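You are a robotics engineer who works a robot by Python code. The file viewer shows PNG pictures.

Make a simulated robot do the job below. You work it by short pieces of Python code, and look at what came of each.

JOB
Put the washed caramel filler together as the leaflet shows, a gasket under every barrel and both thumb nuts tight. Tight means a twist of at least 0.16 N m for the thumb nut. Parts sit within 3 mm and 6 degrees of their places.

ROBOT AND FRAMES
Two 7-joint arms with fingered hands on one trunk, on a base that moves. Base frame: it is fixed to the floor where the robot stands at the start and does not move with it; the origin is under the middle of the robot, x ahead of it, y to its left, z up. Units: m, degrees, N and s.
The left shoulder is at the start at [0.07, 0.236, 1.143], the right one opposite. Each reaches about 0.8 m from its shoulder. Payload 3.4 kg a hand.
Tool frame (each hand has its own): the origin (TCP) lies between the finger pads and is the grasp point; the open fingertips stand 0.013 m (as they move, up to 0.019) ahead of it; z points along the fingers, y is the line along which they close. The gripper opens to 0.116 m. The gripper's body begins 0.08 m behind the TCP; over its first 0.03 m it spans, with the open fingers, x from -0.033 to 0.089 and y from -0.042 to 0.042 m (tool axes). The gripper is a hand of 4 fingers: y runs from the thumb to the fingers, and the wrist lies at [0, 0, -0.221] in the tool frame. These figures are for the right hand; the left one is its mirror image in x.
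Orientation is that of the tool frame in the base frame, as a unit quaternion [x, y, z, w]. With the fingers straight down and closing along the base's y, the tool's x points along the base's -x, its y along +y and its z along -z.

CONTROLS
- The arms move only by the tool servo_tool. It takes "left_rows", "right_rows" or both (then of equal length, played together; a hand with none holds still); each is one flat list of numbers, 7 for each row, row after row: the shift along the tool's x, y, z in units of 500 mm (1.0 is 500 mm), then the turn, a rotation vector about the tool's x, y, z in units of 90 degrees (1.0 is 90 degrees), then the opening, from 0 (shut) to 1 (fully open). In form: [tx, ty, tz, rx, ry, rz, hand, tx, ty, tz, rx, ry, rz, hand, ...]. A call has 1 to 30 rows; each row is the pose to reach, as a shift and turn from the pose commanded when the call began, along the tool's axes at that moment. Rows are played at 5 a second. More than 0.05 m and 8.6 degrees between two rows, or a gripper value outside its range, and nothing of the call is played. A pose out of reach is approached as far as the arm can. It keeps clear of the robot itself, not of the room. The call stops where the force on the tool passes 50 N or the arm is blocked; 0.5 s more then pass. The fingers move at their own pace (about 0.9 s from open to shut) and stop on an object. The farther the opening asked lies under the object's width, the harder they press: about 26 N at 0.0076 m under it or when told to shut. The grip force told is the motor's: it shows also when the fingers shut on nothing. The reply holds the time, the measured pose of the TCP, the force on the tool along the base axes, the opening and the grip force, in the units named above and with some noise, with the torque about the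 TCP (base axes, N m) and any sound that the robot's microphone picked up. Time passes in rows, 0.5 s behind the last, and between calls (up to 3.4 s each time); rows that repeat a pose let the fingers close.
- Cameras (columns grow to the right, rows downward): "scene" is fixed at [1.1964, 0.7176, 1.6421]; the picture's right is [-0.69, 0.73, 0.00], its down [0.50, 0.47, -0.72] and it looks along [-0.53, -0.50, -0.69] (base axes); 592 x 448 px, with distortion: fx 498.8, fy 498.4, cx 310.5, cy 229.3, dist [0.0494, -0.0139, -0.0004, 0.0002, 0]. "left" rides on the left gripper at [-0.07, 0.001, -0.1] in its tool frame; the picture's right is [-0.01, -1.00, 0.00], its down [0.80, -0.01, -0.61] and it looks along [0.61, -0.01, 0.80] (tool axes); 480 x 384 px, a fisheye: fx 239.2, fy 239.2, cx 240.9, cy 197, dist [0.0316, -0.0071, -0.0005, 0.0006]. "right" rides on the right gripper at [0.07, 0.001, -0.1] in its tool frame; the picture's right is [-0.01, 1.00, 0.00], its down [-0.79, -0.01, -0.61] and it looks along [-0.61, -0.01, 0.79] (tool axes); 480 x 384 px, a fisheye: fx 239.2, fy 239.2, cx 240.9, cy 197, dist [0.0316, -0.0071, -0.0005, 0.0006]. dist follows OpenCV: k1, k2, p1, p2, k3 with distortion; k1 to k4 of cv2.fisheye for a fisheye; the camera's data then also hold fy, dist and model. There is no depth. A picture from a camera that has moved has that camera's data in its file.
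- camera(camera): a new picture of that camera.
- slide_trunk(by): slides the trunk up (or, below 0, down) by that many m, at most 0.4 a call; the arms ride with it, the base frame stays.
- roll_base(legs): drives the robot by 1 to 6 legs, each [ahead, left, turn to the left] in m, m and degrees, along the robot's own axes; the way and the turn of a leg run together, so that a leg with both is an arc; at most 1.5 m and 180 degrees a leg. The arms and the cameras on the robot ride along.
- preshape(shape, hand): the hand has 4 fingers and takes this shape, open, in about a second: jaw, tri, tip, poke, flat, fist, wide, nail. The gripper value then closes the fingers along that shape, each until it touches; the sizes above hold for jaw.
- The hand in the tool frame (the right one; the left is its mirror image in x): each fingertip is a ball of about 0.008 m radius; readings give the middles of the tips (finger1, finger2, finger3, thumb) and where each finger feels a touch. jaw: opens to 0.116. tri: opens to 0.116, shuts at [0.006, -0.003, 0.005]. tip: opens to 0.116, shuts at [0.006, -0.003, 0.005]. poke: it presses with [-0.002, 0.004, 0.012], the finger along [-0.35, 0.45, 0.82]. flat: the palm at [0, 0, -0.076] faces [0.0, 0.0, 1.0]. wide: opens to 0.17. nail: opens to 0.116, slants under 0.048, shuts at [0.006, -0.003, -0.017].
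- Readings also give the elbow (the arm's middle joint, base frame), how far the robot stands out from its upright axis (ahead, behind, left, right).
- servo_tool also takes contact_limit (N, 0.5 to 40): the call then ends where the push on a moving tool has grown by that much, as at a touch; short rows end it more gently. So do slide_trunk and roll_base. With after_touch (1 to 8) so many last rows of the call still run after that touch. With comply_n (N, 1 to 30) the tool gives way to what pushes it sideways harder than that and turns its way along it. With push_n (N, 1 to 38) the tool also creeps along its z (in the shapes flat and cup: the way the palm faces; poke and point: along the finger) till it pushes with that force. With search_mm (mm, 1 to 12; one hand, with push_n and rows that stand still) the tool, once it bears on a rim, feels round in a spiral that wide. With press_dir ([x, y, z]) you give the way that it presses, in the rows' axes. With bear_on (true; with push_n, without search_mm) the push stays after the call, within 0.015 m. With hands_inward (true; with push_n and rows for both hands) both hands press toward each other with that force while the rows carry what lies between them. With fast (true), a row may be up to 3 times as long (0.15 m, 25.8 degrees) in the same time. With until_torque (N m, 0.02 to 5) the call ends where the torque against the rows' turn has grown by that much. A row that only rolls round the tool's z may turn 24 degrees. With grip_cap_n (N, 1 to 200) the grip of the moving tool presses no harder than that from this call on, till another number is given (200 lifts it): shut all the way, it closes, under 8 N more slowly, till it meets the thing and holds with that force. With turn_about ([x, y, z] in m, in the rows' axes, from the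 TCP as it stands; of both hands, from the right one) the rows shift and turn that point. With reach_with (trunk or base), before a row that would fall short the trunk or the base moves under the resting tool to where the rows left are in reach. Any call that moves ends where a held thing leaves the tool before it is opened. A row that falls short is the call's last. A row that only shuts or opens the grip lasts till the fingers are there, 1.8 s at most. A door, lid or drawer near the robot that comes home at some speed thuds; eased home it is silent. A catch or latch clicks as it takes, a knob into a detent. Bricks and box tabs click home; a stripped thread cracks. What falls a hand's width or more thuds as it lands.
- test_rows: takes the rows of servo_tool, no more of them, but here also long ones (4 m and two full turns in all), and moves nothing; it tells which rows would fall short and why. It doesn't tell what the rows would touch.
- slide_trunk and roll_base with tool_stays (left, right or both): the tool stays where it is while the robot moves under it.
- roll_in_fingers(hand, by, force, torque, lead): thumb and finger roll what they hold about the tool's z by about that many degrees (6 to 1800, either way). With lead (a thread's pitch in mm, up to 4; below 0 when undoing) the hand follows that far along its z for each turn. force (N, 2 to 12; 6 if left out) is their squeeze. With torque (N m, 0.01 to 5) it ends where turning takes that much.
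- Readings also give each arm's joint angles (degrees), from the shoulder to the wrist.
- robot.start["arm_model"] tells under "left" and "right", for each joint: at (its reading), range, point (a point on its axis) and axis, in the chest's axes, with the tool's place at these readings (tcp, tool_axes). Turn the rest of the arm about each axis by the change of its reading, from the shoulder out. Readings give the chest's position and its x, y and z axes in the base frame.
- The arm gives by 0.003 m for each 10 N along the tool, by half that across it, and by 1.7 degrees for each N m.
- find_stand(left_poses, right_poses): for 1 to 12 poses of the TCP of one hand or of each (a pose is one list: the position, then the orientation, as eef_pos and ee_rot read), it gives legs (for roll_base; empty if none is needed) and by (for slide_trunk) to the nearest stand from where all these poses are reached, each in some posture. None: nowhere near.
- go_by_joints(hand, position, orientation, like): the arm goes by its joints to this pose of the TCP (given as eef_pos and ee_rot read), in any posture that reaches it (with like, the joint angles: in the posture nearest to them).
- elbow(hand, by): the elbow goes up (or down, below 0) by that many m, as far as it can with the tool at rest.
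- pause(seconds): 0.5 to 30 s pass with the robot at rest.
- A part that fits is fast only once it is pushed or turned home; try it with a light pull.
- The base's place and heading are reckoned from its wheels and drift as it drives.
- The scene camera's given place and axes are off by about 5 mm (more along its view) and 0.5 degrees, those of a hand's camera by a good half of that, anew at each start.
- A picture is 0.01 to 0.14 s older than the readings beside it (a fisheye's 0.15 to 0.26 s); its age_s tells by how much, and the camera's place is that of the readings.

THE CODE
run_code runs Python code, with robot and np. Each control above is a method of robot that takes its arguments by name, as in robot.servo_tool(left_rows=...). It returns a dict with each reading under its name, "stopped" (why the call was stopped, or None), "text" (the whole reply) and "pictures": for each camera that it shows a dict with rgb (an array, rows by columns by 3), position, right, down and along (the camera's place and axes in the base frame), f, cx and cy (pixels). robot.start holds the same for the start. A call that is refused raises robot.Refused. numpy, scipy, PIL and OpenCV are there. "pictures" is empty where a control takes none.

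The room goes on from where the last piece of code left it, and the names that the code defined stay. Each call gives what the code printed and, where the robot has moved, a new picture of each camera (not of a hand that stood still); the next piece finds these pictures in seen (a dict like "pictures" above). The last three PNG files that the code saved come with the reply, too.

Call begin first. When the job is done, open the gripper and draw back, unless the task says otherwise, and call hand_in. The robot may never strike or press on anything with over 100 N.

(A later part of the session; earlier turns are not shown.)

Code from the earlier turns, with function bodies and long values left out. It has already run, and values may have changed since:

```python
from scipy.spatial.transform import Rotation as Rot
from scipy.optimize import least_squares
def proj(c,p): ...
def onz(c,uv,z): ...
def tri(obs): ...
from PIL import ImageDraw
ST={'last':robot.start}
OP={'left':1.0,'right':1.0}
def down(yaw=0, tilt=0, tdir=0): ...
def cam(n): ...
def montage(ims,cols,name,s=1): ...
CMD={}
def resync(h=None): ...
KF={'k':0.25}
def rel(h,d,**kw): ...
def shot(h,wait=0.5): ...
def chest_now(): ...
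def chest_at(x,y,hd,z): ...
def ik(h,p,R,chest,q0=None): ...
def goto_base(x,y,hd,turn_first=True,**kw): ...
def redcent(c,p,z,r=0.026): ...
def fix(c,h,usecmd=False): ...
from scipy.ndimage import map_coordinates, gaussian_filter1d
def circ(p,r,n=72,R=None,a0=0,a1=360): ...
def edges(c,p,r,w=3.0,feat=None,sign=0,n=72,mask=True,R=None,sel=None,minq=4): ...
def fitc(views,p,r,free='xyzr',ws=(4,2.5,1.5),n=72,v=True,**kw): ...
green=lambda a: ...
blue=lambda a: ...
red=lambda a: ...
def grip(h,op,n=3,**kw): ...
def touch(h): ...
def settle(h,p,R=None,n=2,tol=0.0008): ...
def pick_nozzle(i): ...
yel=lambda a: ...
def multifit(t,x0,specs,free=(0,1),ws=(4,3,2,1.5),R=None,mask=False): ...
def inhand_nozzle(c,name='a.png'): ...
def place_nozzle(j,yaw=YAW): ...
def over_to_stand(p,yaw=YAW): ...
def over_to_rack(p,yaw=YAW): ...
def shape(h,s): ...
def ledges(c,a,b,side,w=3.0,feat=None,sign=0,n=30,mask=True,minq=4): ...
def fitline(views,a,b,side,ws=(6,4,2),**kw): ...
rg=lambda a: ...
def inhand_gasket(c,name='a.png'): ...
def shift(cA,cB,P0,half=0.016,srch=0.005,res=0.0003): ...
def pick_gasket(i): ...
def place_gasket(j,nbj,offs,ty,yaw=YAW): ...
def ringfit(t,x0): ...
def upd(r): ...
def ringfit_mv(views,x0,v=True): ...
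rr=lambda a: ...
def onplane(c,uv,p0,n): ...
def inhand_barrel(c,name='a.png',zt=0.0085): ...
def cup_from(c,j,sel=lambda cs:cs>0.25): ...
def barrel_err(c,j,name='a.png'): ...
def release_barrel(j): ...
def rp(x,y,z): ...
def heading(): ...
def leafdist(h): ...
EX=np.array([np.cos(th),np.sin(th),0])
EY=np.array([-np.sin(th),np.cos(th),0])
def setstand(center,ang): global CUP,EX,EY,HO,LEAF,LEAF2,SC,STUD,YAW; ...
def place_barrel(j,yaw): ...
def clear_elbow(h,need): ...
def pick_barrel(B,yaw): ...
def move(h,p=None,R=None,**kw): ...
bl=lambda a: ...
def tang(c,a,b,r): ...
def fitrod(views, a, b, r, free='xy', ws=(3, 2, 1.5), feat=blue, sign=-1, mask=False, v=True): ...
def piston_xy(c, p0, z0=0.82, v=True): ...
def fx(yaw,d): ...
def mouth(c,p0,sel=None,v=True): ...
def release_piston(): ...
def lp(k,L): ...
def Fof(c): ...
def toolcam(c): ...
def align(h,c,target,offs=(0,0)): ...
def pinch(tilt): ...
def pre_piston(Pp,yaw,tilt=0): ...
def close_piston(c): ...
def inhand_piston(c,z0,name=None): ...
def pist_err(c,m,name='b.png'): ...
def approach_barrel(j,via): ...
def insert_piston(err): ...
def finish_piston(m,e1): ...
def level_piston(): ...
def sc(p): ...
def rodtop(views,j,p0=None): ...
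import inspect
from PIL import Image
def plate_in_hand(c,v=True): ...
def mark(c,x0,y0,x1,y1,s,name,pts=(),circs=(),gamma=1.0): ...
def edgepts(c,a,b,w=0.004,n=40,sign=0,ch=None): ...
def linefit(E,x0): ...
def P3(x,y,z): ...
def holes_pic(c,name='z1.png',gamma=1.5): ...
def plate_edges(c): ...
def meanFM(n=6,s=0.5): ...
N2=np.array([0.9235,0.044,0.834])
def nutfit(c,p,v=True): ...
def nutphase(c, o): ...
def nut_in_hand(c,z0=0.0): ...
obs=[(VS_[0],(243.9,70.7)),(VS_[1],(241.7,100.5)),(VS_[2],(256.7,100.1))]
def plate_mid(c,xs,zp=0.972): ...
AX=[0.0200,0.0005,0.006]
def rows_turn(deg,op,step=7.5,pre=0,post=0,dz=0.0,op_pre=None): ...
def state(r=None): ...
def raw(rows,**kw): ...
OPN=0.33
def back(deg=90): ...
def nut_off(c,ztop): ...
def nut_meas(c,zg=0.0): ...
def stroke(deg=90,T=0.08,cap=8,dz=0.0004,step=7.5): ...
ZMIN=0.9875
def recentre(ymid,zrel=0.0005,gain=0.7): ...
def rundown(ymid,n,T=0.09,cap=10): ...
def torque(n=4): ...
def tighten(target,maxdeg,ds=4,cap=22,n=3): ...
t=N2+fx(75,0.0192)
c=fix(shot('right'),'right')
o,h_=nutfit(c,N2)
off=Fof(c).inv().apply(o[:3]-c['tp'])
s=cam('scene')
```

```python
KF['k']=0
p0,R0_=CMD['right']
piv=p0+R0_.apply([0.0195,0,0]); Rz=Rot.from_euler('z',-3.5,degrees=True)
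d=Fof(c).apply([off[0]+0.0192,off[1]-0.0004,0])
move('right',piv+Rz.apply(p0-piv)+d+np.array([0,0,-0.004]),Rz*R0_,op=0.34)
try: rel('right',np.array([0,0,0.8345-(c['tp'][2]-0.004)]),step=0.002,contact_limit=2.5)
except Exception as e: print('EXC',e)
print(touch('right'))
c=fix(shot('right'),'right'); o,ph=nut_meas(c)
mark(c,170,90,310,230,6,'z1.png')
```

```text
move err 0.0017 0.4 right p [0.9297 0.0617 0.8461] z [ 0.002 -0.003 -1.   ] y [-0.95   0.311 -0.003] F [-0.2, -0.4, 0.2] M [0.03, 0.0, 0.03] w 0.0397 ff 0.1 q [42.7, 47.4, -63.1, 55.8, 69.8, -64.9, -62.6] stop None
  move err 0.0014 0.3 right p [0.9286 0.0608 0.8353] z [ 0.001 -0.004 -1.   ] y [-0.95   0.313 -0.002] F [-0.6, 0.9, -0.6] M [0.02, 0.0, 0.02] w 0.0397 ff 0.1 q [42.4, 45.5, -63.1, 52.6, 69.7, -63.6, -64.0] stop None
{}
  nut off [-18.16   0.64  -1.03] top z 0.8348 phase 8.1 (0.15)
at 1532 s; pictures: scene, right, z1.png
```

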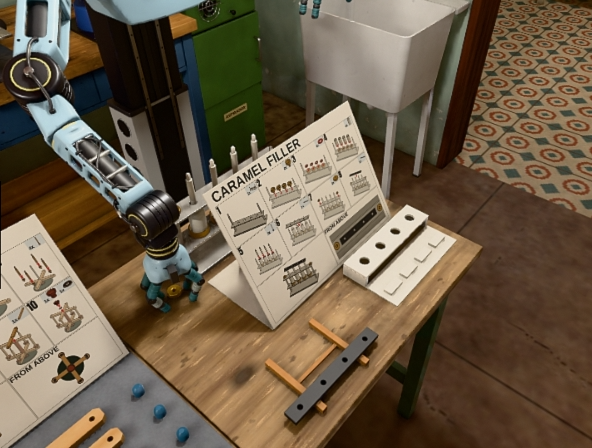

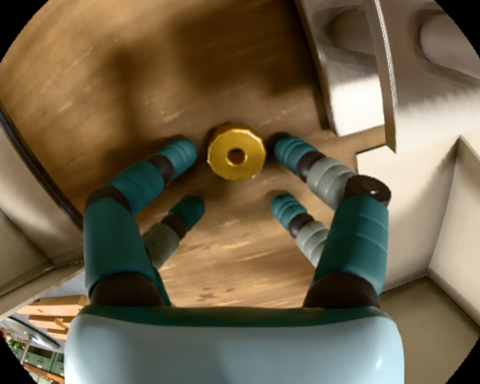

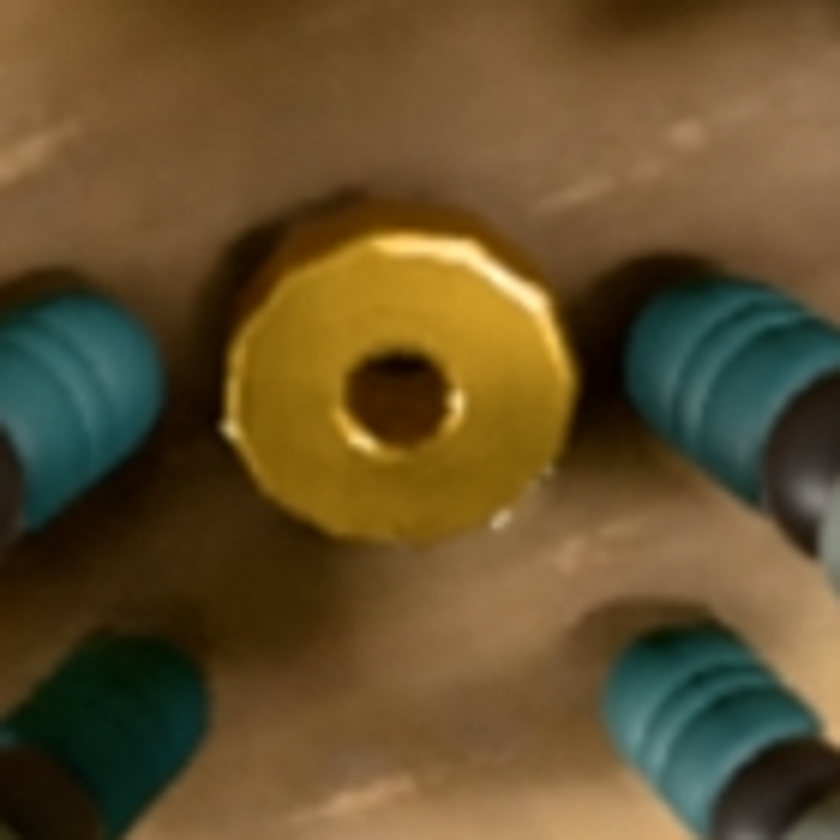

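```python
rel('right',Fof(c).apply([0.0010,0.0,-0.0005]))
c=fix(shot('right'),'right'); o,ph=nut_meas(c); print(touch('right'))
grip('right',0.15,n=5,grip_cap_n=6)
grip('right',0.10,n=3,grip_cap_n=10)
print(touch('right'))
rel('right',np.array([0.003,0,0.014]),step=0.004)
print(touch('right'))
c=fix(shot('right'),'right'); o,ph=nut_meas(c)
mark(c,170,90,310,230,6,'z1.png')
```

```text
move err 0.0009 0.3 right p [0.9299 0.0628 0.8347] z [ 0.001 -0.004 -1.   ] y [-0.95   0.313 -0.002] F [0.0, -0.5, 1.0] M [-0.02, 0.0, 0.02] w 0.0397 ff 0.1 q [42.5, 45.1, -63.1, 51.9, 69.7, -63.6, -64.3] stop None
  nut off [-19.3    0.32  -0.13] top z 0.8347 phase 9.2 (0.22)
{}
{'right_touch': [[0.0171, 0.0144, 0.0049], None, None, [0.018, -0.015, 0.0045]]}
  move err 0.0019 0.4 right p [0.9324 0.0617 0.8477] z [ 0.001 -0.004 -1.   ] y [-0.95   0.311 -0.002] F [0.3, -0.1, -0.6] M [0.03, 0.01, 0.0] w 0.0221 ff 10.1 q [42.8, 47.4, -62.6, 55.3, 69.8, -65.2, -63.3] stop None
{'right_touch': [[0.0173, 0.0153, 0.0051], None, None, [0.0181, -0.0151, 0.0036]]}
  nut off [-17.69   0.55  -3.76] top z 0.8441 phase 5.2 (0.10)
at 1538 s; pictures: scene, right, z1.png
```

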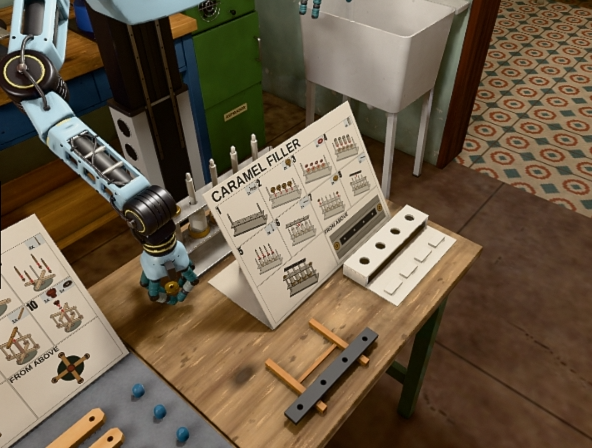

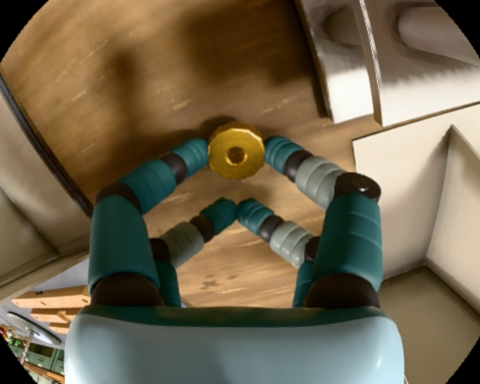

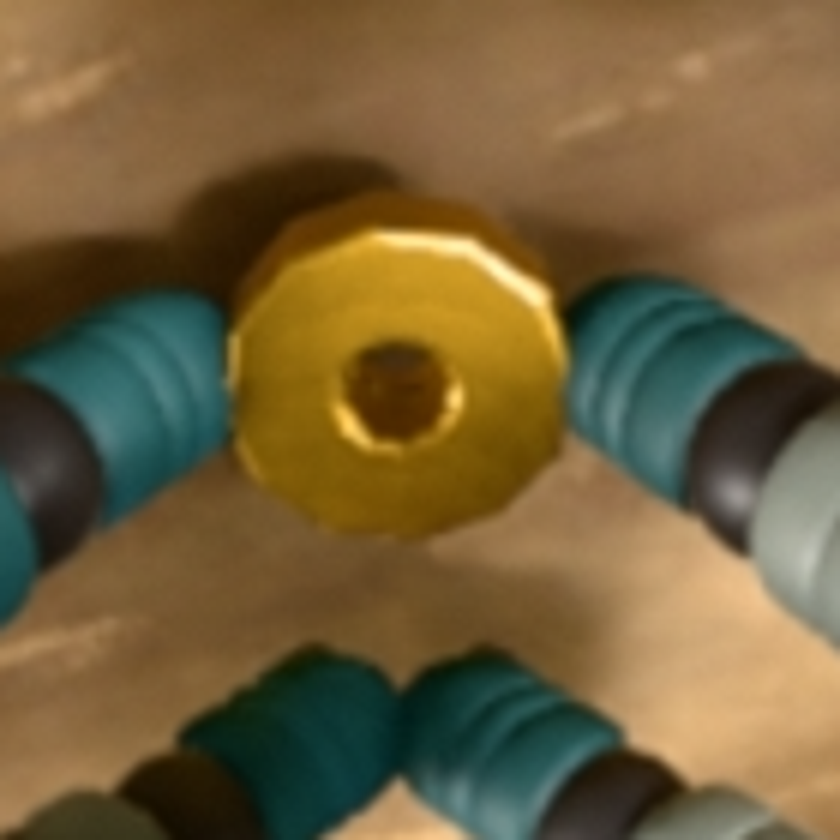

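```python
KF['k']=0.3
move('right',np.array([0.957,0.06,0.86]),down(73),step=0.008,contact_limit=3)
move('right',np.array([0.96,-0.02,0.95]),down(75),step=0.02)
move('right',np.array([0.94,-0.09,1.06]),down(85),step=0.02)
move('right',np.array([0.75,-0.10,1.08]),down(120),step=0.025)
move('right',np.array([0.55,-0.09,1.07]),down(175),step=0.025)
print(leafdist('right'),ST['last']['right_elbow'],touch('right'))
VS_=[]
for p,yw in (([0.523,-0.014,1.022],182.5),([0.552,-0.035,1.025],220),([0.552,0.012,1.025],150)):
    if not VS_: move('right',np.array([p[0],p[1],1.06]),down(yw),step=0.02)
    move('right',np.array(p),down(yw),step=0.01,contact_limit=3)
    VS_.append(fix(shot('right'),'right')); nut_meas(VS_[-1])
print(leafdist('right'))
W_=Image.new('RGB',(1800,900))
for i,cc in enumerate(VS_): W_.paste(mark(cc,180,20,300,200,5,None,pts=[P3(-0.14,0,0.987)],gamma=1.5),(600*i,0))
W_.save('z1.png')
```

```text
move err 0.0017 0.5 right p [0.9581 0.0604 0.8613] z [ 0.006  0.002 -1.   ] y [-0.954  0.299 -0.005] F [0.4, 0.6, 0.0] M [0.0, -0.02, -0.01] w 0.0221 ff 10.8 q [42.5, 50.5, -61.4, 56.3, 71.0, -65.7, -66.6] stop None
  move err 0.0013 0.1 right p [ 0.9599 -0.0207  0.9489] z [ 0.  0. -1.] y [-0.965  0.261  0.   ] F [0.5, -0.1, 0.1] M [0.02, -0.04, -0.01] w 0.0213 ff 10.5 q [34.5, 77.7, -58.1, 94.7, 77.1, -68.3, -54.9] stop None
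  move err 0.0006 0.4 right p [ 0.94   -0.0906  1.0602] z [-0.006  0.003 -1.   ] y [-0.996  0.086  0.006] F [-0.1, 0.8, -0.6] M [0.0, -0.01, 0.04] w 0.0213 ff 9.9 q [42.9, 101.0, -60.4, 121.4, 88.3, -71.1, -58.4] stop None
  move err 0.0008 0.3 right p [ 0.7497 -0.1007  1.0797] z [-0.    -0.004 -1.   ] y [-0.866 -0.5    0.002] F [0.0, -0.2, -1.0] M [0.0, 0.02, -0.02] w 0.0211 ff 9.9 q [46.9, 69.2, -55.7, 135.3, 75.3, -95.3, -55.3] stop None
  move err 0.0032 0.1 right p [ 0.5515 -0.0923  1.0683] z [ 0.002 -0.    -1.   ] y [-0.086 -0.996 -0.   ] F [0.9, -0.9, -1.1] M [0.01, 0.04, 0.01] w 0.0211 ff 10.1 q [64.9, 26.0, -77.1, 115.3, 69.9, -100.4, -86.6] stop None
[0.281 0.28  0.19 ] [0.8501, -0.1282, 1.2456] {'right_touch': [[0.0172, 0.0154, 0.0044], None, None, [0.0195, -0.0153, 0.0047]]}
  move err 0.0017 0.3 right p [ 0.5228 -0.014   1.0583] z [ 0.004  0.    -1.   ] y [ 0.046 -0.999  0.   ] F [0.7, -0.4, -0.1] M [0.0, 0.0, 0.02] w 0.021 ff 9.8 q [68.6, 17.8, -77.5, 93.9, 69.7, -96.6, -106.1] stop None
  move err 0.0014 0.3 right p [ 0.5217 -0.0145  1.0222] z [ 0.004  0.002 -1.   ] y [ 0.046 -0.999 -0.002] F [-0.4, -0.4, -0.5] M [0.0, 0.0, 0.03] w 0.021 ff 10.1 q [65.4, 17.6, -80.1, 91.8, 66.4, -92.5, -107.2] stop None
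  nut off [-16.71   0.25  -7.25] top z 1.0146 phase 25.1 (0.05)
  move err 0.0015 0.2 right p [ 0.5525 -0.0349  1.0236] z [-0.001  0.002 -1.   ] y [ 0.645 -0.765 -0.002] F [0.4, 0.5, 0.2] M [0.0, -0.02, -0.01] w 0.021 ff 9.5 q [67.3, 25.1, -83.2, 101.4, 69.0, -90.8, -141.5] stop None
  nut off [-17.69   0.76  -4.19] top z 1.0201 phase 22.6 (0.02)
  move err 0.0010 0.5 right p [0.5511 0.0116 1.025 ] z [-0.005 -0.003 -1.   ] y [-0.495 -0.869  0.005] F [1.1, -0.3, -0.5] M [-0.01, 0.0, 0.01] w 0.0211 ff 10.5 q [64.3, 20.9, -75.8, 89.9, 66.2, -93.8, -81.5] stop None
  nut off [-17.14  -0.46  -6.47] top z 1.0188 phase 1.9 (0.08)
[0.28  0.185 0.087]
at 1562 s; pictures: scene, right, z1.png
```

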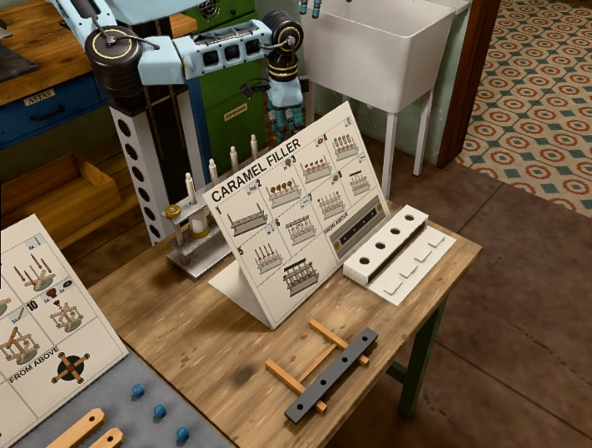

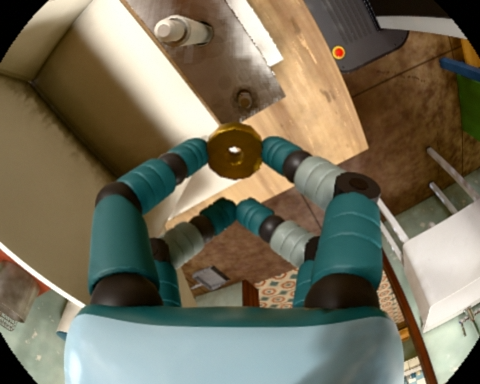

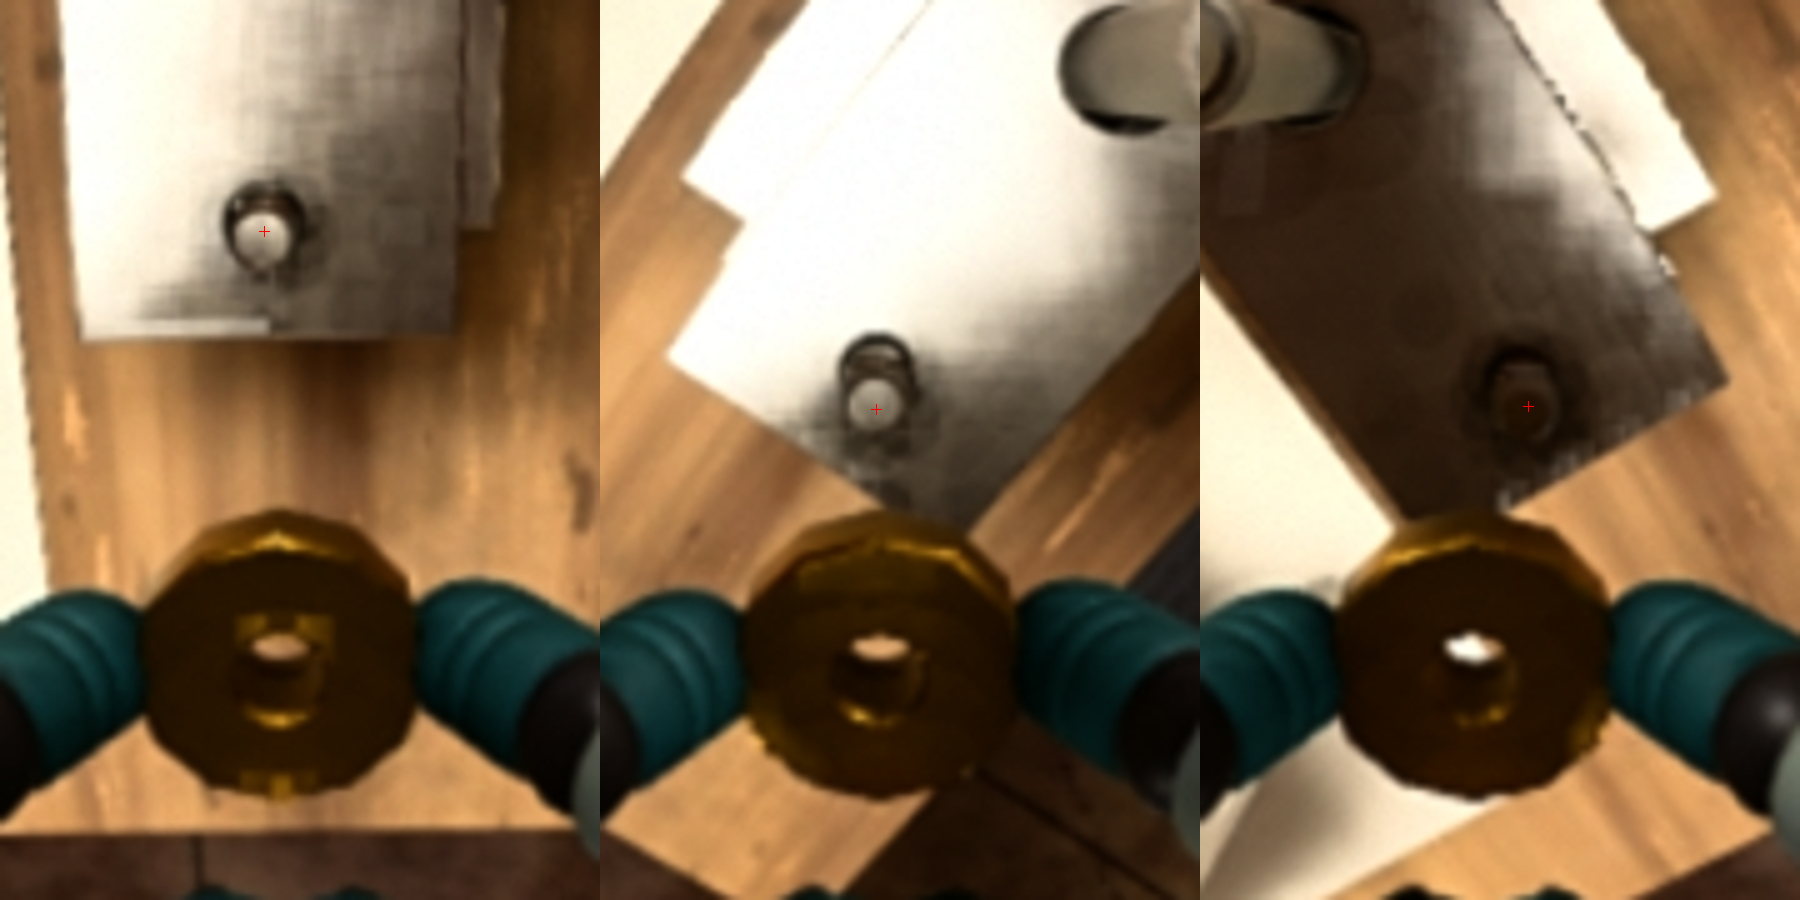

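```python
from scipy.spatial import ConvexHull
def projN(c,P_): return np.array([np.array(proj(c,p)).ravel() for p in P_])
def nut_hull(tc,x,Rn=0.0144,Hn=0.0085):
    a=np.radians(x[3]+30*np.arange(12)); ring=np.stack([np.cos(a),np.sin(a),0*a],1)
    Rt=Rot.from_euler('y',x[4],degrees=True)
    V_=np.vstack([ring*(Rn-0.0008),ring*Rn+[0,0,-0.0008],ring*Rn+[0,0,-Hn]])
    U=projN(tc,Rt.apply(V_)+x[:3]); return U,ConvexHull(U)
def sil_pts(tc,cen,angs,r0=20,r1=36):
    g=tc['rgb'].astype(float); g=g[...,2]/(g.sum(2)+30)*255   # blue share: brass is lowest
    out=[]; rs=np.linspace(r0,r1,81)
    for a in np.radians(angs):
        U=cen+rs[:,None]*np.array([np.cos(a),np.sin(a)])
        v=map_coordinates(tc['rgb'][...,2].astype(float),[U[:,1],U[:,0]],order=3); d=np.gradient(gaussian_filter1d(v,2.5))
        i=np.argmax(d[2:-2])+2
        if d[i]>0.6: out.append(U[i])
    return np.array(out)
def nut_sil(c,x0=(-0.0195,0.0005,0,15,0),free=(0,1,2,3),angs=np.r_[np.arange(35,146,3),np.arange(-160,-19,3)],v=True,Rn=0.0144,Hn=0.0085):
    tc=toolcam(c); x0=np.array(x0,float); cen=projN(tc,[x0[:3]-[0,0,0.003]])[0]
    E=sil_pts(tc,cen,angs); free=list(free); S_=np.array([1e-3,1e-3,1e-3,3,3])
    def res(t,xb):
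        x=xb.copy(); x[free]+=t*S_[free]; U,Hh=nut_hull(tc,x,Rn,Hn)
        return (E@Hh.equations[:,:2].T+Hh.equations[:,2]).max(1)
    best=None
    for ph in (0,10,20):
        xb=x0.copy(); xb[3]=ph
        r=least_squares(res,np.zeros(len(free)),args=(xb,),loss='cauchy',f_scale=0.4,diff_step=None)
        if best is None or r.cost<best[0].cost: best=(r,xb)
    r,xb=best; x=xb.copy(); x[free]+=r.x*S_[free]; x[3]%=30
    if v: print('  sil',np.round(x[:3]*1000,2),'phase %.1f tilt %.1f'%(x[3],x[4]),'top z %.4f'%(c['tp'][2]+x[2]),'n',len(E),'med %.2f'%np.median(np.abs(r.fun)))
    return x,E
print('nut1 in hand'); 
for cc in [o_[0] for o_ in obs]: nut_sil(cc); nut_sil(cc,free=(0,1,2,3,4))
print('nut2 in hand')
for cc in VS_: x,E=nut_sil(cc); nut_sil(cc,free=(0,1,2,3,4))
ims=[]
for cc in (obs[1][0],VS_[0]):
    x,E=nut_sil(cc,v=False); I=mark(cc,195,110,275,190,10,None,gamma=0.6); D=ImageDraw.Draw(I)
    U,Hh=nut_hull(toolcam(cc),x); pp_=[((u+.5-195)*10,(v_+.5-110)*10) for u,v_ in U[Hh.vertices]]; D.line(pp_+pp_[:1],fill=(0,255,0))
    for u,v_ in E: D.ellipse([(u+.5-195)*10-2,(v_+.5-110)*10-2,(u+.5-195)*10+2,(v_+.5-110)*10+2],fill=(255,0,0))
    ims.append(I)
montage(ims,2,'z1.png')
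```

```text
nut1 in hand
  sil [-19.81   0.98  -1.51] phase 13.2 tilt 0.0 top z 1.0181 n 84 med 0.20
  sil [-19.55   0.99  -0.82] phase 12.8 tilt 4.2 top z 1.0188 n 84 med 0.21
  sil [-20.57   0.86   1.1 ] phase 11.8 tilt 0.0 top z 1.0263 n 84 med 0.97
  sil [-21.77   1.25  -0.62] phase 12.3 tilt -17.4 top z 1.0245 n 84 med 0.39
  sil [-20.69  -0.01   1.03] phase 12.4 tilt 0.0 top z 1.0258 n 84 med 0.64
  sil [-21.02  -0.25  -0.97] phase 13.0 tilt -11.2 top z 1.0238 n 84 med 0.47
nut2 in hand
  sil [-19.45   0.35   0.93] phase 29.1 tilt 0.0 top z 1.0228 n 84 med 0.13
  sil [-19.47   0.35   0.75] phase 29.2 tilt -0.9 top z 1.0226 n 84 med 0.14
  sil [-19.39   0.39   0.78] phase 28.7 tilt 0.0 top z 1.0250 n 84 med 0.25
  sil [-19.39   0.37   1.1 ] phase 28.7 tilt 1.4 top z 1.0254 n 84 med 0.23
  sil [-19.42  -0.14   0.86] phase 28.3 tilt 0.0 top z 1.0261 n 84 med 0.16
  sil [-19.39  -0.14   1.41] phase 27.9 tilt 2.6 top z 1.0266 n 84 med 0.14
at 1562 s; pictures: z1.png
```

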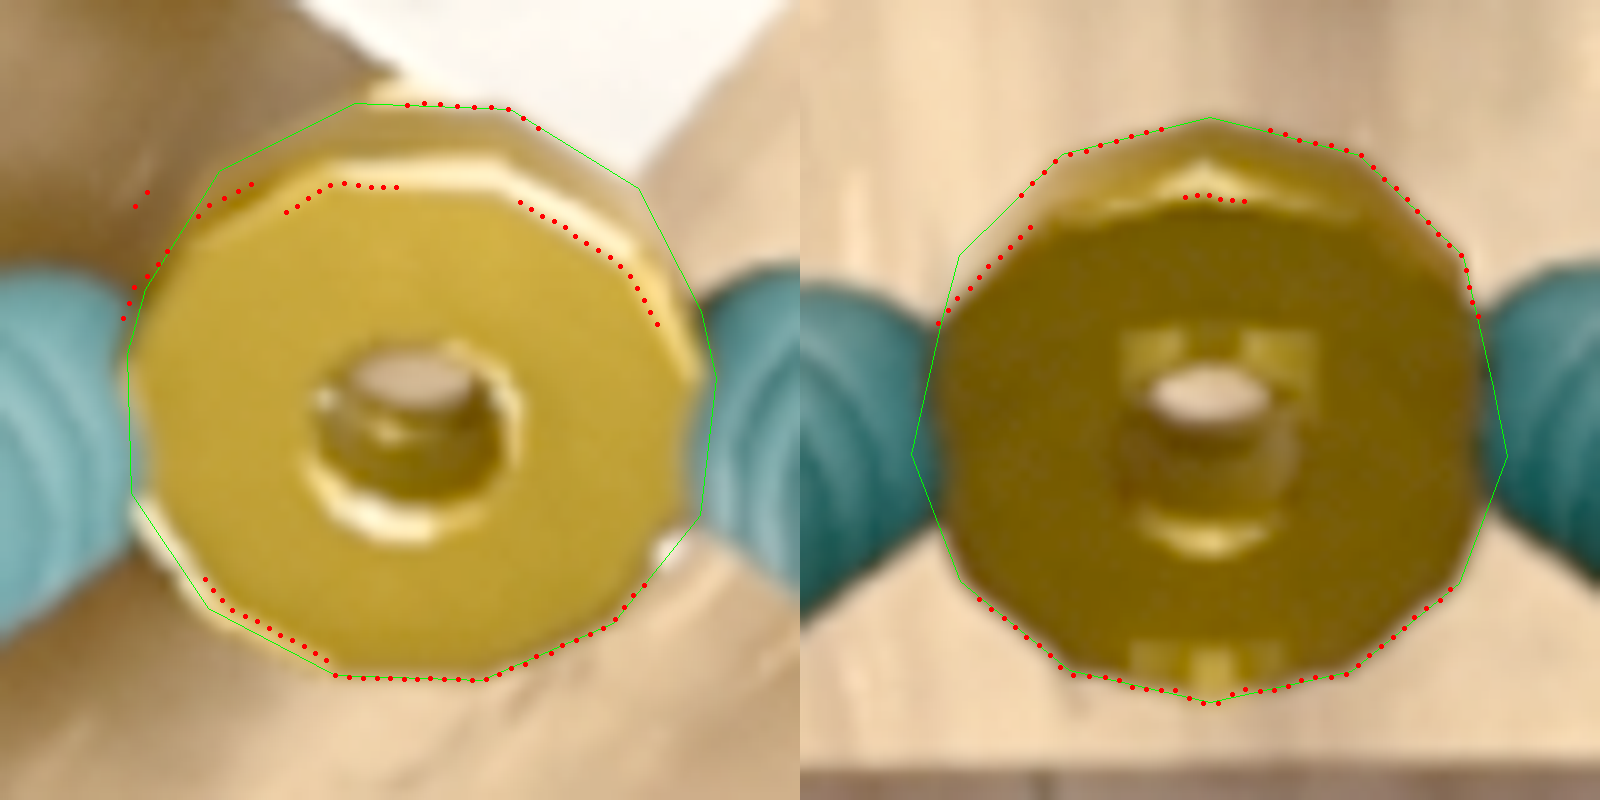

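```python
obs2=[(VS_[0],(232.1,67.1)),(VS_[1],(234.3,100.3)),(VS_[2],(244.3,101.3))]
print(tri(obs2))
for cc,uv in obs2: print(onz(cc,uv,0.987))
S1_=np.mean([onz(cc,uv,0.987) for cc,uv in obs2],0); st0=onz(VS_[0],obs2[0][1],0.987)
cL=onz(VS_[0],(180+82/5-.5,20+339/5-.5),0.972); cR=onz(VS_[0],(180+452/5-.5,20+337/5-.5),0.972)
print(cL,cR,np.linalg.norm(cL-cR),st0-(cL+cR)/2)
e0=onz(VS_[0],(180+265/5-.5,20+180/5-.5),0.972)
yw=182.5; NO=np.array([-0.0194,0.0002,0])
t=S1_-Rot.from_euler('z',yw,degrees=True).apply(NO); t[2]=1.018
move('right',np.array([t[0],t[1],1.026]),down(yw),step=0.01,contact_limit=3)
move('right',t,down(yw),step=0.004,contact_limit=2.5)
c=fix(shot('right'),'right'); x,E=nut_sil(c)
mark(c,170,20,310,200,6,'z1.png',pts=[S1_,cL,cR,e0],gamma=0.9)
```

```text
(array([ 0.5788, -0.0109,  0.985 ]), [[-0.4, -0.8], [-0.5, 0.4], [0.6, -0.1]])
[ 0.5786 -0.0112  0.987 ]
[ 0.5796 -0.0107  0.987 ]
[ 0.5794 -0.0108  0.987 ]
[0.5637 0.0118 0.972 ] [ 0.5653 -0.0348  0.972 ] 0.04656569592854733 [0.0141 0.0003 0.015 ]
  move err 0.0010 0.4 right p [ 0.5605 -0.0121  1.0255] z [ 0.    -0.006 -1.   ] y [ 0.04  -0.999  0.006] F [0.1, 1.2, -1.2] M [-0.01, -0.01, 0.01] w 0.0216 ff 9.7 q [65.4, 24.6, -78.9, 96.9, 68.0, -92.8, -109.1] stop None
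  move err 0.0011 0.4 right p [ 0.5591 -0.0124  1.0179] z [ 0.    -0.006 -1.   ] y [ 0.04  -0.999  0.006] F [0.3, 0.1, -0.3] M [0.02, -0.01, 0.0] w 0.0216 ff 10.3 q [64.8, 24.4, -79.4, 96.3, 67.3, -92.0, -109.2] stop None
  sil [-17.65  -0.09  -1.57] phase 27.6 tilt 0.0 top z 1.0166 n 84 med 0.31
at 1566 s; pictures: scene, right, z1.png
```

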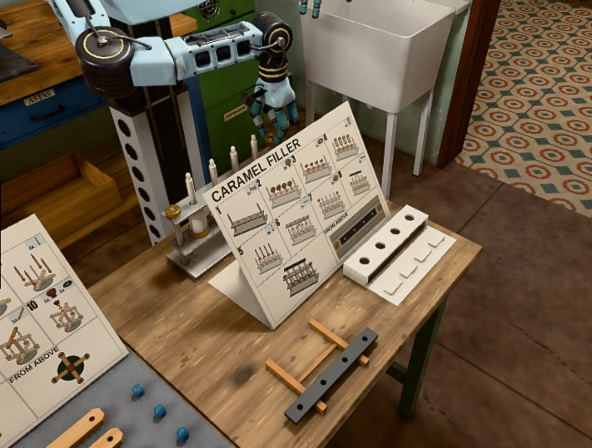

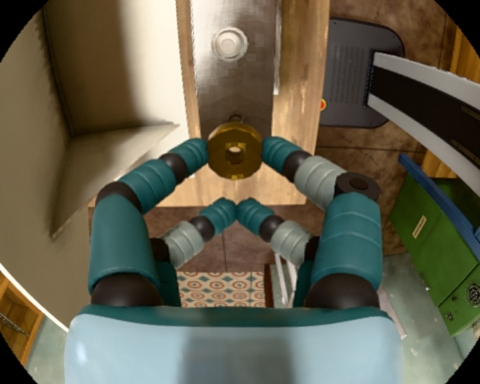

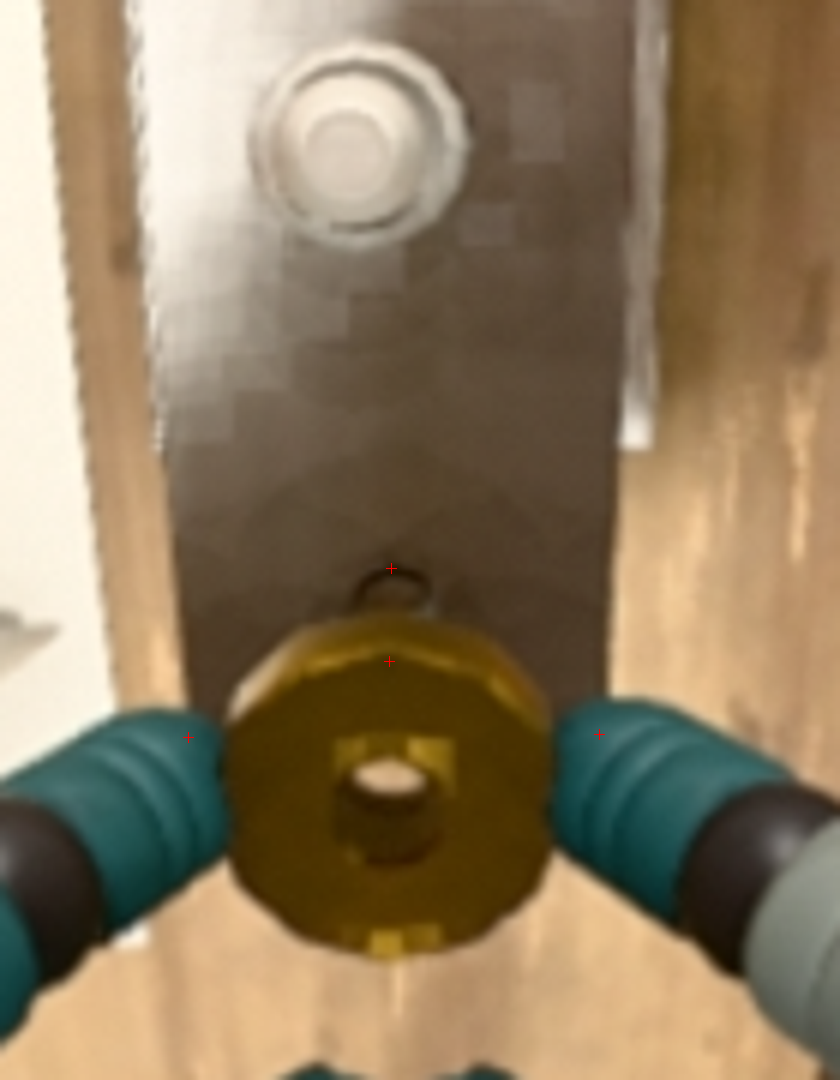

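```python
e=onz(c,(170+394/6-.5,20+565/6-.5),0.972); NO=np.array([-0.0194,-0.0001,0])
st=st0+(e-e0); nutw=c['tp']+Fof(c).apply(NO); print(st,nutw,st-nutw)
KF['k']=0
d=st-nutw; d[2]=-0.008
rel('right',d)
try: rel('right',np.array([0,0,-0.020]),step=0.0008,contact_limit=2.2)
except Exception as e_: print('EXC',e_)
print(meanFM(3))
c=fix(shot('right'),'right')
def plate_mid2(c,xs,zp=0.972):
    out=[]
    for s in (-1,1):
        E=edgepts(c,P3(xs[0],s*0.0235,zp),P3(xs[1],s*0.0235,zp),w=0.003,n=30,sign=0,ch=0)
        out.append(np.median((E[:,:3]-SC)@EY))
    return np.array(out)
pm0=plate_mid2(VS_[0],(-0.152,-0.142)); pm=plate_mid2(c,(-0.137,-0.127)); nutw=c['tp']+Fof(c).apply(NO)
print(pm0,pm,'stud y',pm.mean()+((st0-SC)@EY-pm0.mean()),'nut y',(nutw-SC)@EY,'x',(nutw-SC)@EX,(S1_-SC)@EX)
mark(c,170,60,310,220,6,'z1.png',gamma=0.8)
```

```text
[ 0.579  -0.0114  0.987 ] [ 0.5785 -0.0113  1.0181] [ 0.0005 -0.0001 -0.0311]
  move err 0.0013 0.3 right p [ 0.5598 -0.0132  1.01  ] z [ 0.    -0.006 -1.   ] y [ 0.04  -0.999  0.006] F [-0.3, 0.5, -0.8] M [0.02, 0.01, 0.0] w 0.0216 ff 9.9 q [64.1, 24.5, -79.9, 95.9, 66.6, -91.1, -109.5] stop None
  !! stopped in row 26 (right hand): the force on the tool changed by as much as was asked; the commanded pose now lies on the row's line, as far along as the tool got []
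  move err 0.0027 0.3 right p [ 0.5598 -0.0108  0.9924] z [ 0.    -0.006 -1.   ] y [ 0.04  -0.999  0.006] F [1.7, -0.4, -0.6] M [-0.02, 0.01, -0.02] w 0.0219 ff 9.9 q [62.7, 24.1, -80.9, 94.2, 65.2, -89.2, -110.3] stop stopped in row 26 (right hand): the force on the tool changed by as much as was asked; the commanded pose now lies on the row's line, as far along as the tool got
(array([ 1.1033, -1.1467, -0.6867]), array([-0.0133, -0.0133, -0.0267]), array([ 0.5598, -0.0107,  0.9924]))
[-0.0227  0.0241] [-0.0227  0.0242] stud y 0.0002681847598004793 nut y 0.001108023339543311 x -0.1391586728304268 -0.14011603557775473
at 1574 s; pictures: scene, right, z1.png
```

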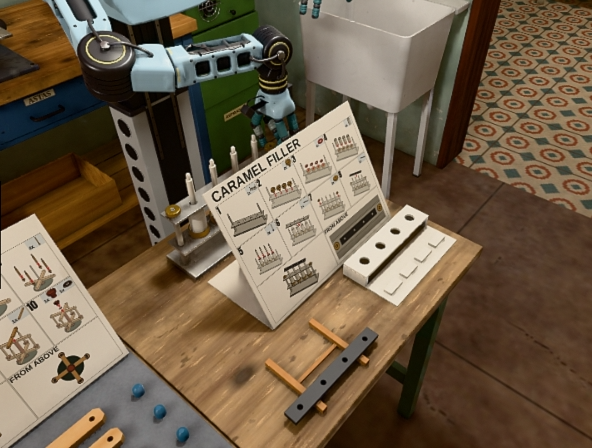

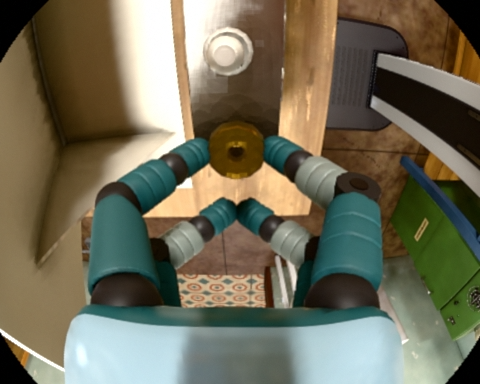

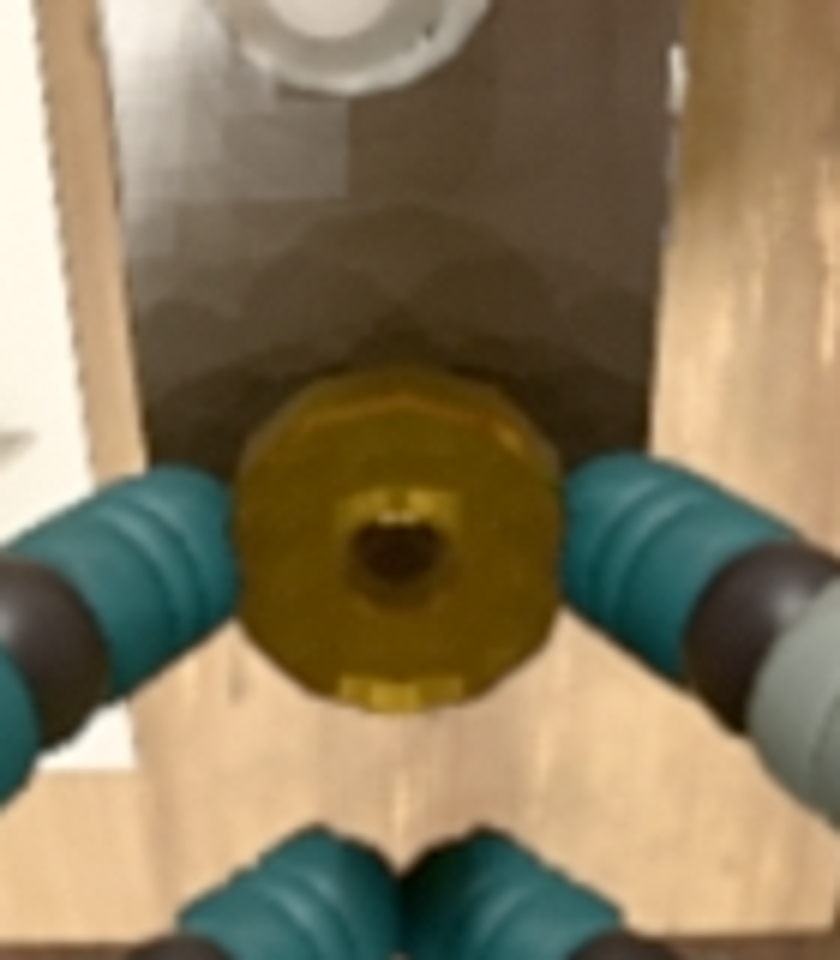

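```python
AX=[0.0197,0.0004,0.006]
raw([-0.0003/0.5*-1,0.0003/0.5,0,0,0,0,0.10])
r=raw(rows_turn(44,0.10,post=3),turn_about=AX,push_n=2,until_torque=0.10)
state()
back(90); state(); print(touch('right'))
c=fix(shot('right'),'right')
def sil_pts(tc,cen,angs,r0=22,r1=35):
    g=tc['rgb'].astype(float); g=g[...,2]/(g.sum(2)/3+12)*100
    out=[]; rs=np.linspace(r0,r1,66)
    for a in np.radians(angs):
        U=cen+rs[:,None]*np.array([np.cos(a),np.sin(a)])
        v=map_coordinates(g,[U[:,1],U[:,0]],order=3); d=np.gradient(gaussian_filter1d(v,3))
        i=np.argmax(d[2:-2])+2
        if d[i]>0.5: out.append(U[i])
    return np.array(out)
ALLA=np.arange(0,360,3)
x,E=nut_sil(c,angs=ALLA); x,E=nut_sil(c,x0=(-0.0195,0.0005,0.992-c['tp'][2],15,0),free=(0,1,3),angs=ALLA); nut_meas(c)
def showsil(cc,x,E,name='z1.png'):
    I=mark(cc,195,110,275,190,10,None,gamma=0.7); D=ImageDraw.Draw(I)
    U,Hh=nut_hull(toolcam(cc),x); pp_=[((u+.5-195)*10,(v_+.5-110)*10) for u,v_ in U[Hh.vertices]]; D.line(pp_+pp_[:1],fill=(0,255,0))
    for u,v_ in E: D.ellipse([(u+.5-195)*10-2,(v_+.5-110)*10-2,(u+.5-195)*10+2,(v_+.5-110)*10+2],fill=(255,0,0))
    I.save(name)
showsil(c,x,E); print(leafdist('right'))
```

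```text
yaw 138.4 axis [ 0.5807 -0.0118] z 0.9917 F [-0.3 -1.4  1.1] Mz -0.020 Mnut 0.004 w 0.0219 ff 10.4 stop None []
  yaw -131.6 axis [ 0.5811 -0.0104] z 0.9915 F [-0.3 -0.6 -0.1] Mz 0.000 Mnut 0.004 w 0.0375 ff 0.2 stop None []
{}
  sil [-19.54  -0.62   0.37] phase 26.4 tilt 0.0 top z 0.9918 n 120 med 0.29
  sil [-19.61  -0.56   0.53] phase 25.3 tilt 0.0 top z 0.9920 n 120 med 0.39
  nut off [-20.71  -0.74   4.81] top z 0.9963 phase 4.6 (0.15)
[0.277 0.179 0.125]
at 1582 s; pictures: scene, right, z1.png
```

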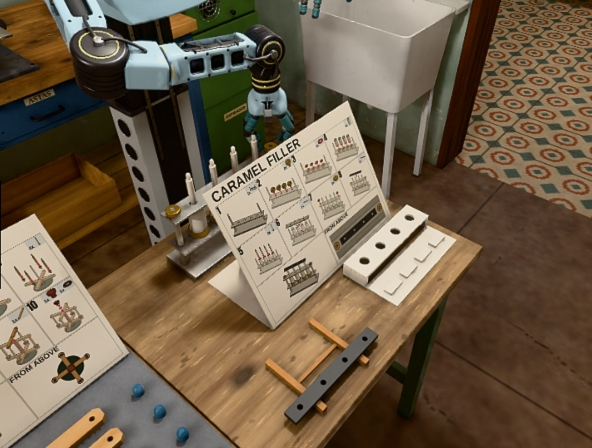

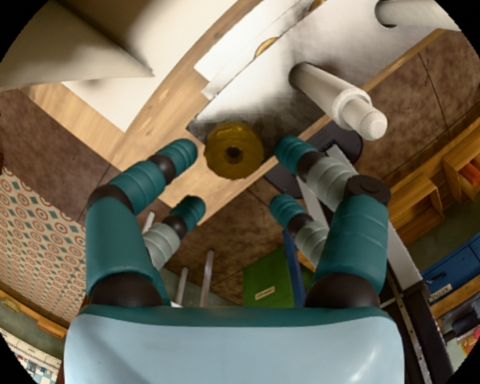

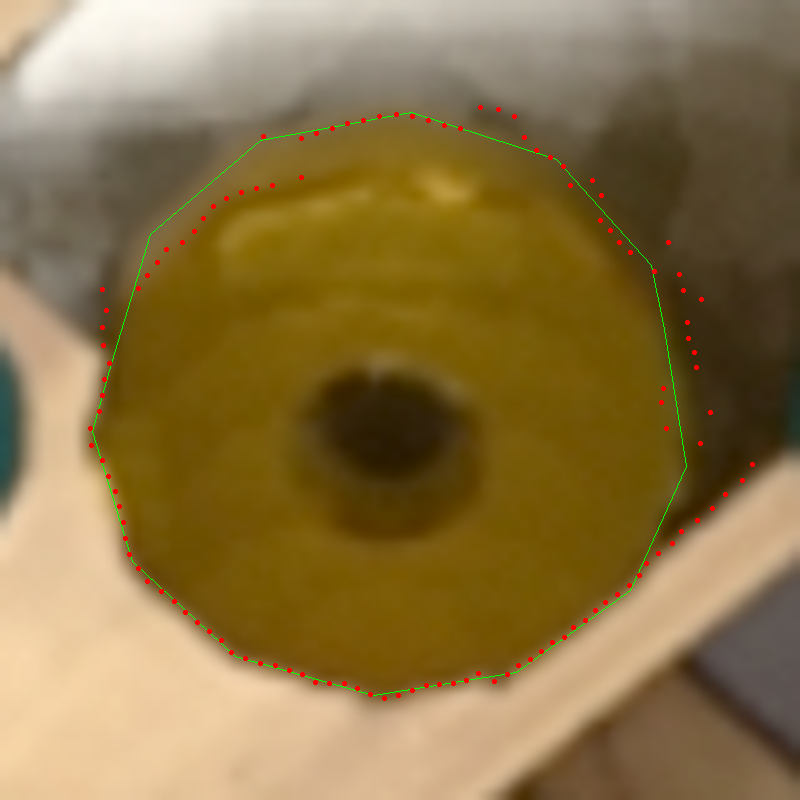

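```python
def nut_meas(c,zg=0.0):
    x,E=nut_sil(c,angs=ALLA); return x,x[3]
def stroke(deg=90,T=0.08,cap=8,dz=0.0004,step=7.5,push=None):
    raw([0,0,0,0,0,0,0.10]*3,grip_cap_n=cap)
    kw={'push_n':push} if push else {}
    r=raw(rows_turn(deg,0.10,post=2,dz=0 if push else dz*deg/90,step=step),turn_about=AX,until_torque=T,**kw)
    return state(),r['stopped']
def rundown(ymid,n,T=0.09,cap=10,push=None):
    for i in range(n):
        c,o,y0=recentre(ymid)
        yaw,stop=stroke(y0+44,T=T,cap=cap,dz=0.0003 if c['tp'][2]>ZMIN+0.0008 else 0,push=push)
        yaw=(yaw-ymid+180)%360-180
        if stop: return True
        k=np.floor((49-yaw)/30); back(k*30+2 if yaw+k*30+2<49.5 else k*30)
    return False
print(rundown(182.5,3,push=1.5,cap=8))
print(rundown(182.5,6,cap=8))
c=fix(shot('right'),'right'); x,E=nut_sil(c,angs=ALLA); showsil(c,x,E)
```

```text
sil [-19.52  -0.61   0.24] phase 25.8 tilt 0.0 top z 0.9917 n 120 med 0.25
  yaw 138.7 axis [ 0.5794 -0.0109] z 0.9904 F [ 0.5 -0.1  1.9] Mz 0.060 Mnut 0.055 w 0.0182 ff 7.8 stop None []
  sil [-20.15   1.43   0.42] phase 13.5 tilt 0.0 top z 0.9913 n 120 med 0.26
  yaw 138.7 axis [ 0.58   -0.0114] z 0.9894 F [-0.2 -0.7  1.2] Mz 0.010 Mnut 0.023 w 0.0221 ff 8.0 stop None []
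  sil [-19.95   1.06   3.05] phase 15.4 tilt 0.0 top z 0.9918 n 119 med 0.26
  yaw 138.5 axis [ 0.5793 -0.0101] z 0.9888 F [-0.6 -1.4  1. ] Mz 0.020 Mnut 0.047 w 0.0234 ff 8.4 stop None []
False
  sil [-20.31   0.09   3.05] phase 14.0 tilt 0.0 top z 0.9916 n 120 med 0.29
  yaw 138.8 axis [ 0.5809 -0.0109] z 0.9893 F [ 1.6 -0.1 -0.2] Mz 0.040 Mnut 0.020 w 0.0201 ff 8.4 stop None []
  sil [-19.7    1.23   1.14] phase 17.5 tilt 0.0 top z 0.9918 n 120 med 0.38
  yaw 138.4 axis [ 0.5811 -0.0107] z 0.9885 F [ 0.4 -1.7  0. ] Mz -0.010 Mnut 0.010 w 0.0195 ff 8.6 stop None []
  sil [-19.43   0.78   1.7 ] phase 12.9 tilt 0.0 top z 0.9908 n 120 med 0.26
  yaw 138.8 axis [ 0.5807 -0.0102] z 0.9905 F [ 0.8 -0.   0.5] Mz 0.040 Mnut 0.030 w 0.0216 ff 7.9 stop None []
  sil [-19.28   0.05   1.3 ] phase 19.2 tilt 0.0 top z 0.9897 n 120 med 0.38
  yaw 139.0 axis [ 0.5809 -0.0108] z 0.9901 F [ 1.1 -1.6  0. ] Mz 0.010 Mnut 0.020 w 0.0199 ff 8.3 stop None []
  sil [-19.59   0.79   0.21] phase 12.7 tilt 0.0 top z 0.9908 n 120 med 0.34
  yaw 138.5 axis [ 0.5819 -0.0101] z 0.9901 F [ 0.8 -1.9  0.3] Mz 0.000 Mnut 0.017 w 0.0194 ff 7.5 stop None []
  sil [-19.78   0.76  -0.91] phase 9.3 tilt 0.0 top z 0.9895 n 120 med 0.48
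  yaw 138.3 axis [ 0.5809 -0.0105] z 0.9891 F [-0.6 -1.8  0.1] Mz 0.000 Mnut 0.034 w 0.0202 ff 8.0 stop None []
False
  sil [-19.83   0.7    2.01] phase 13.0 tilt 0.0 top z 0.9916 n 120 med 0.65
at 1675 s; pictures: scene, z1.png
```

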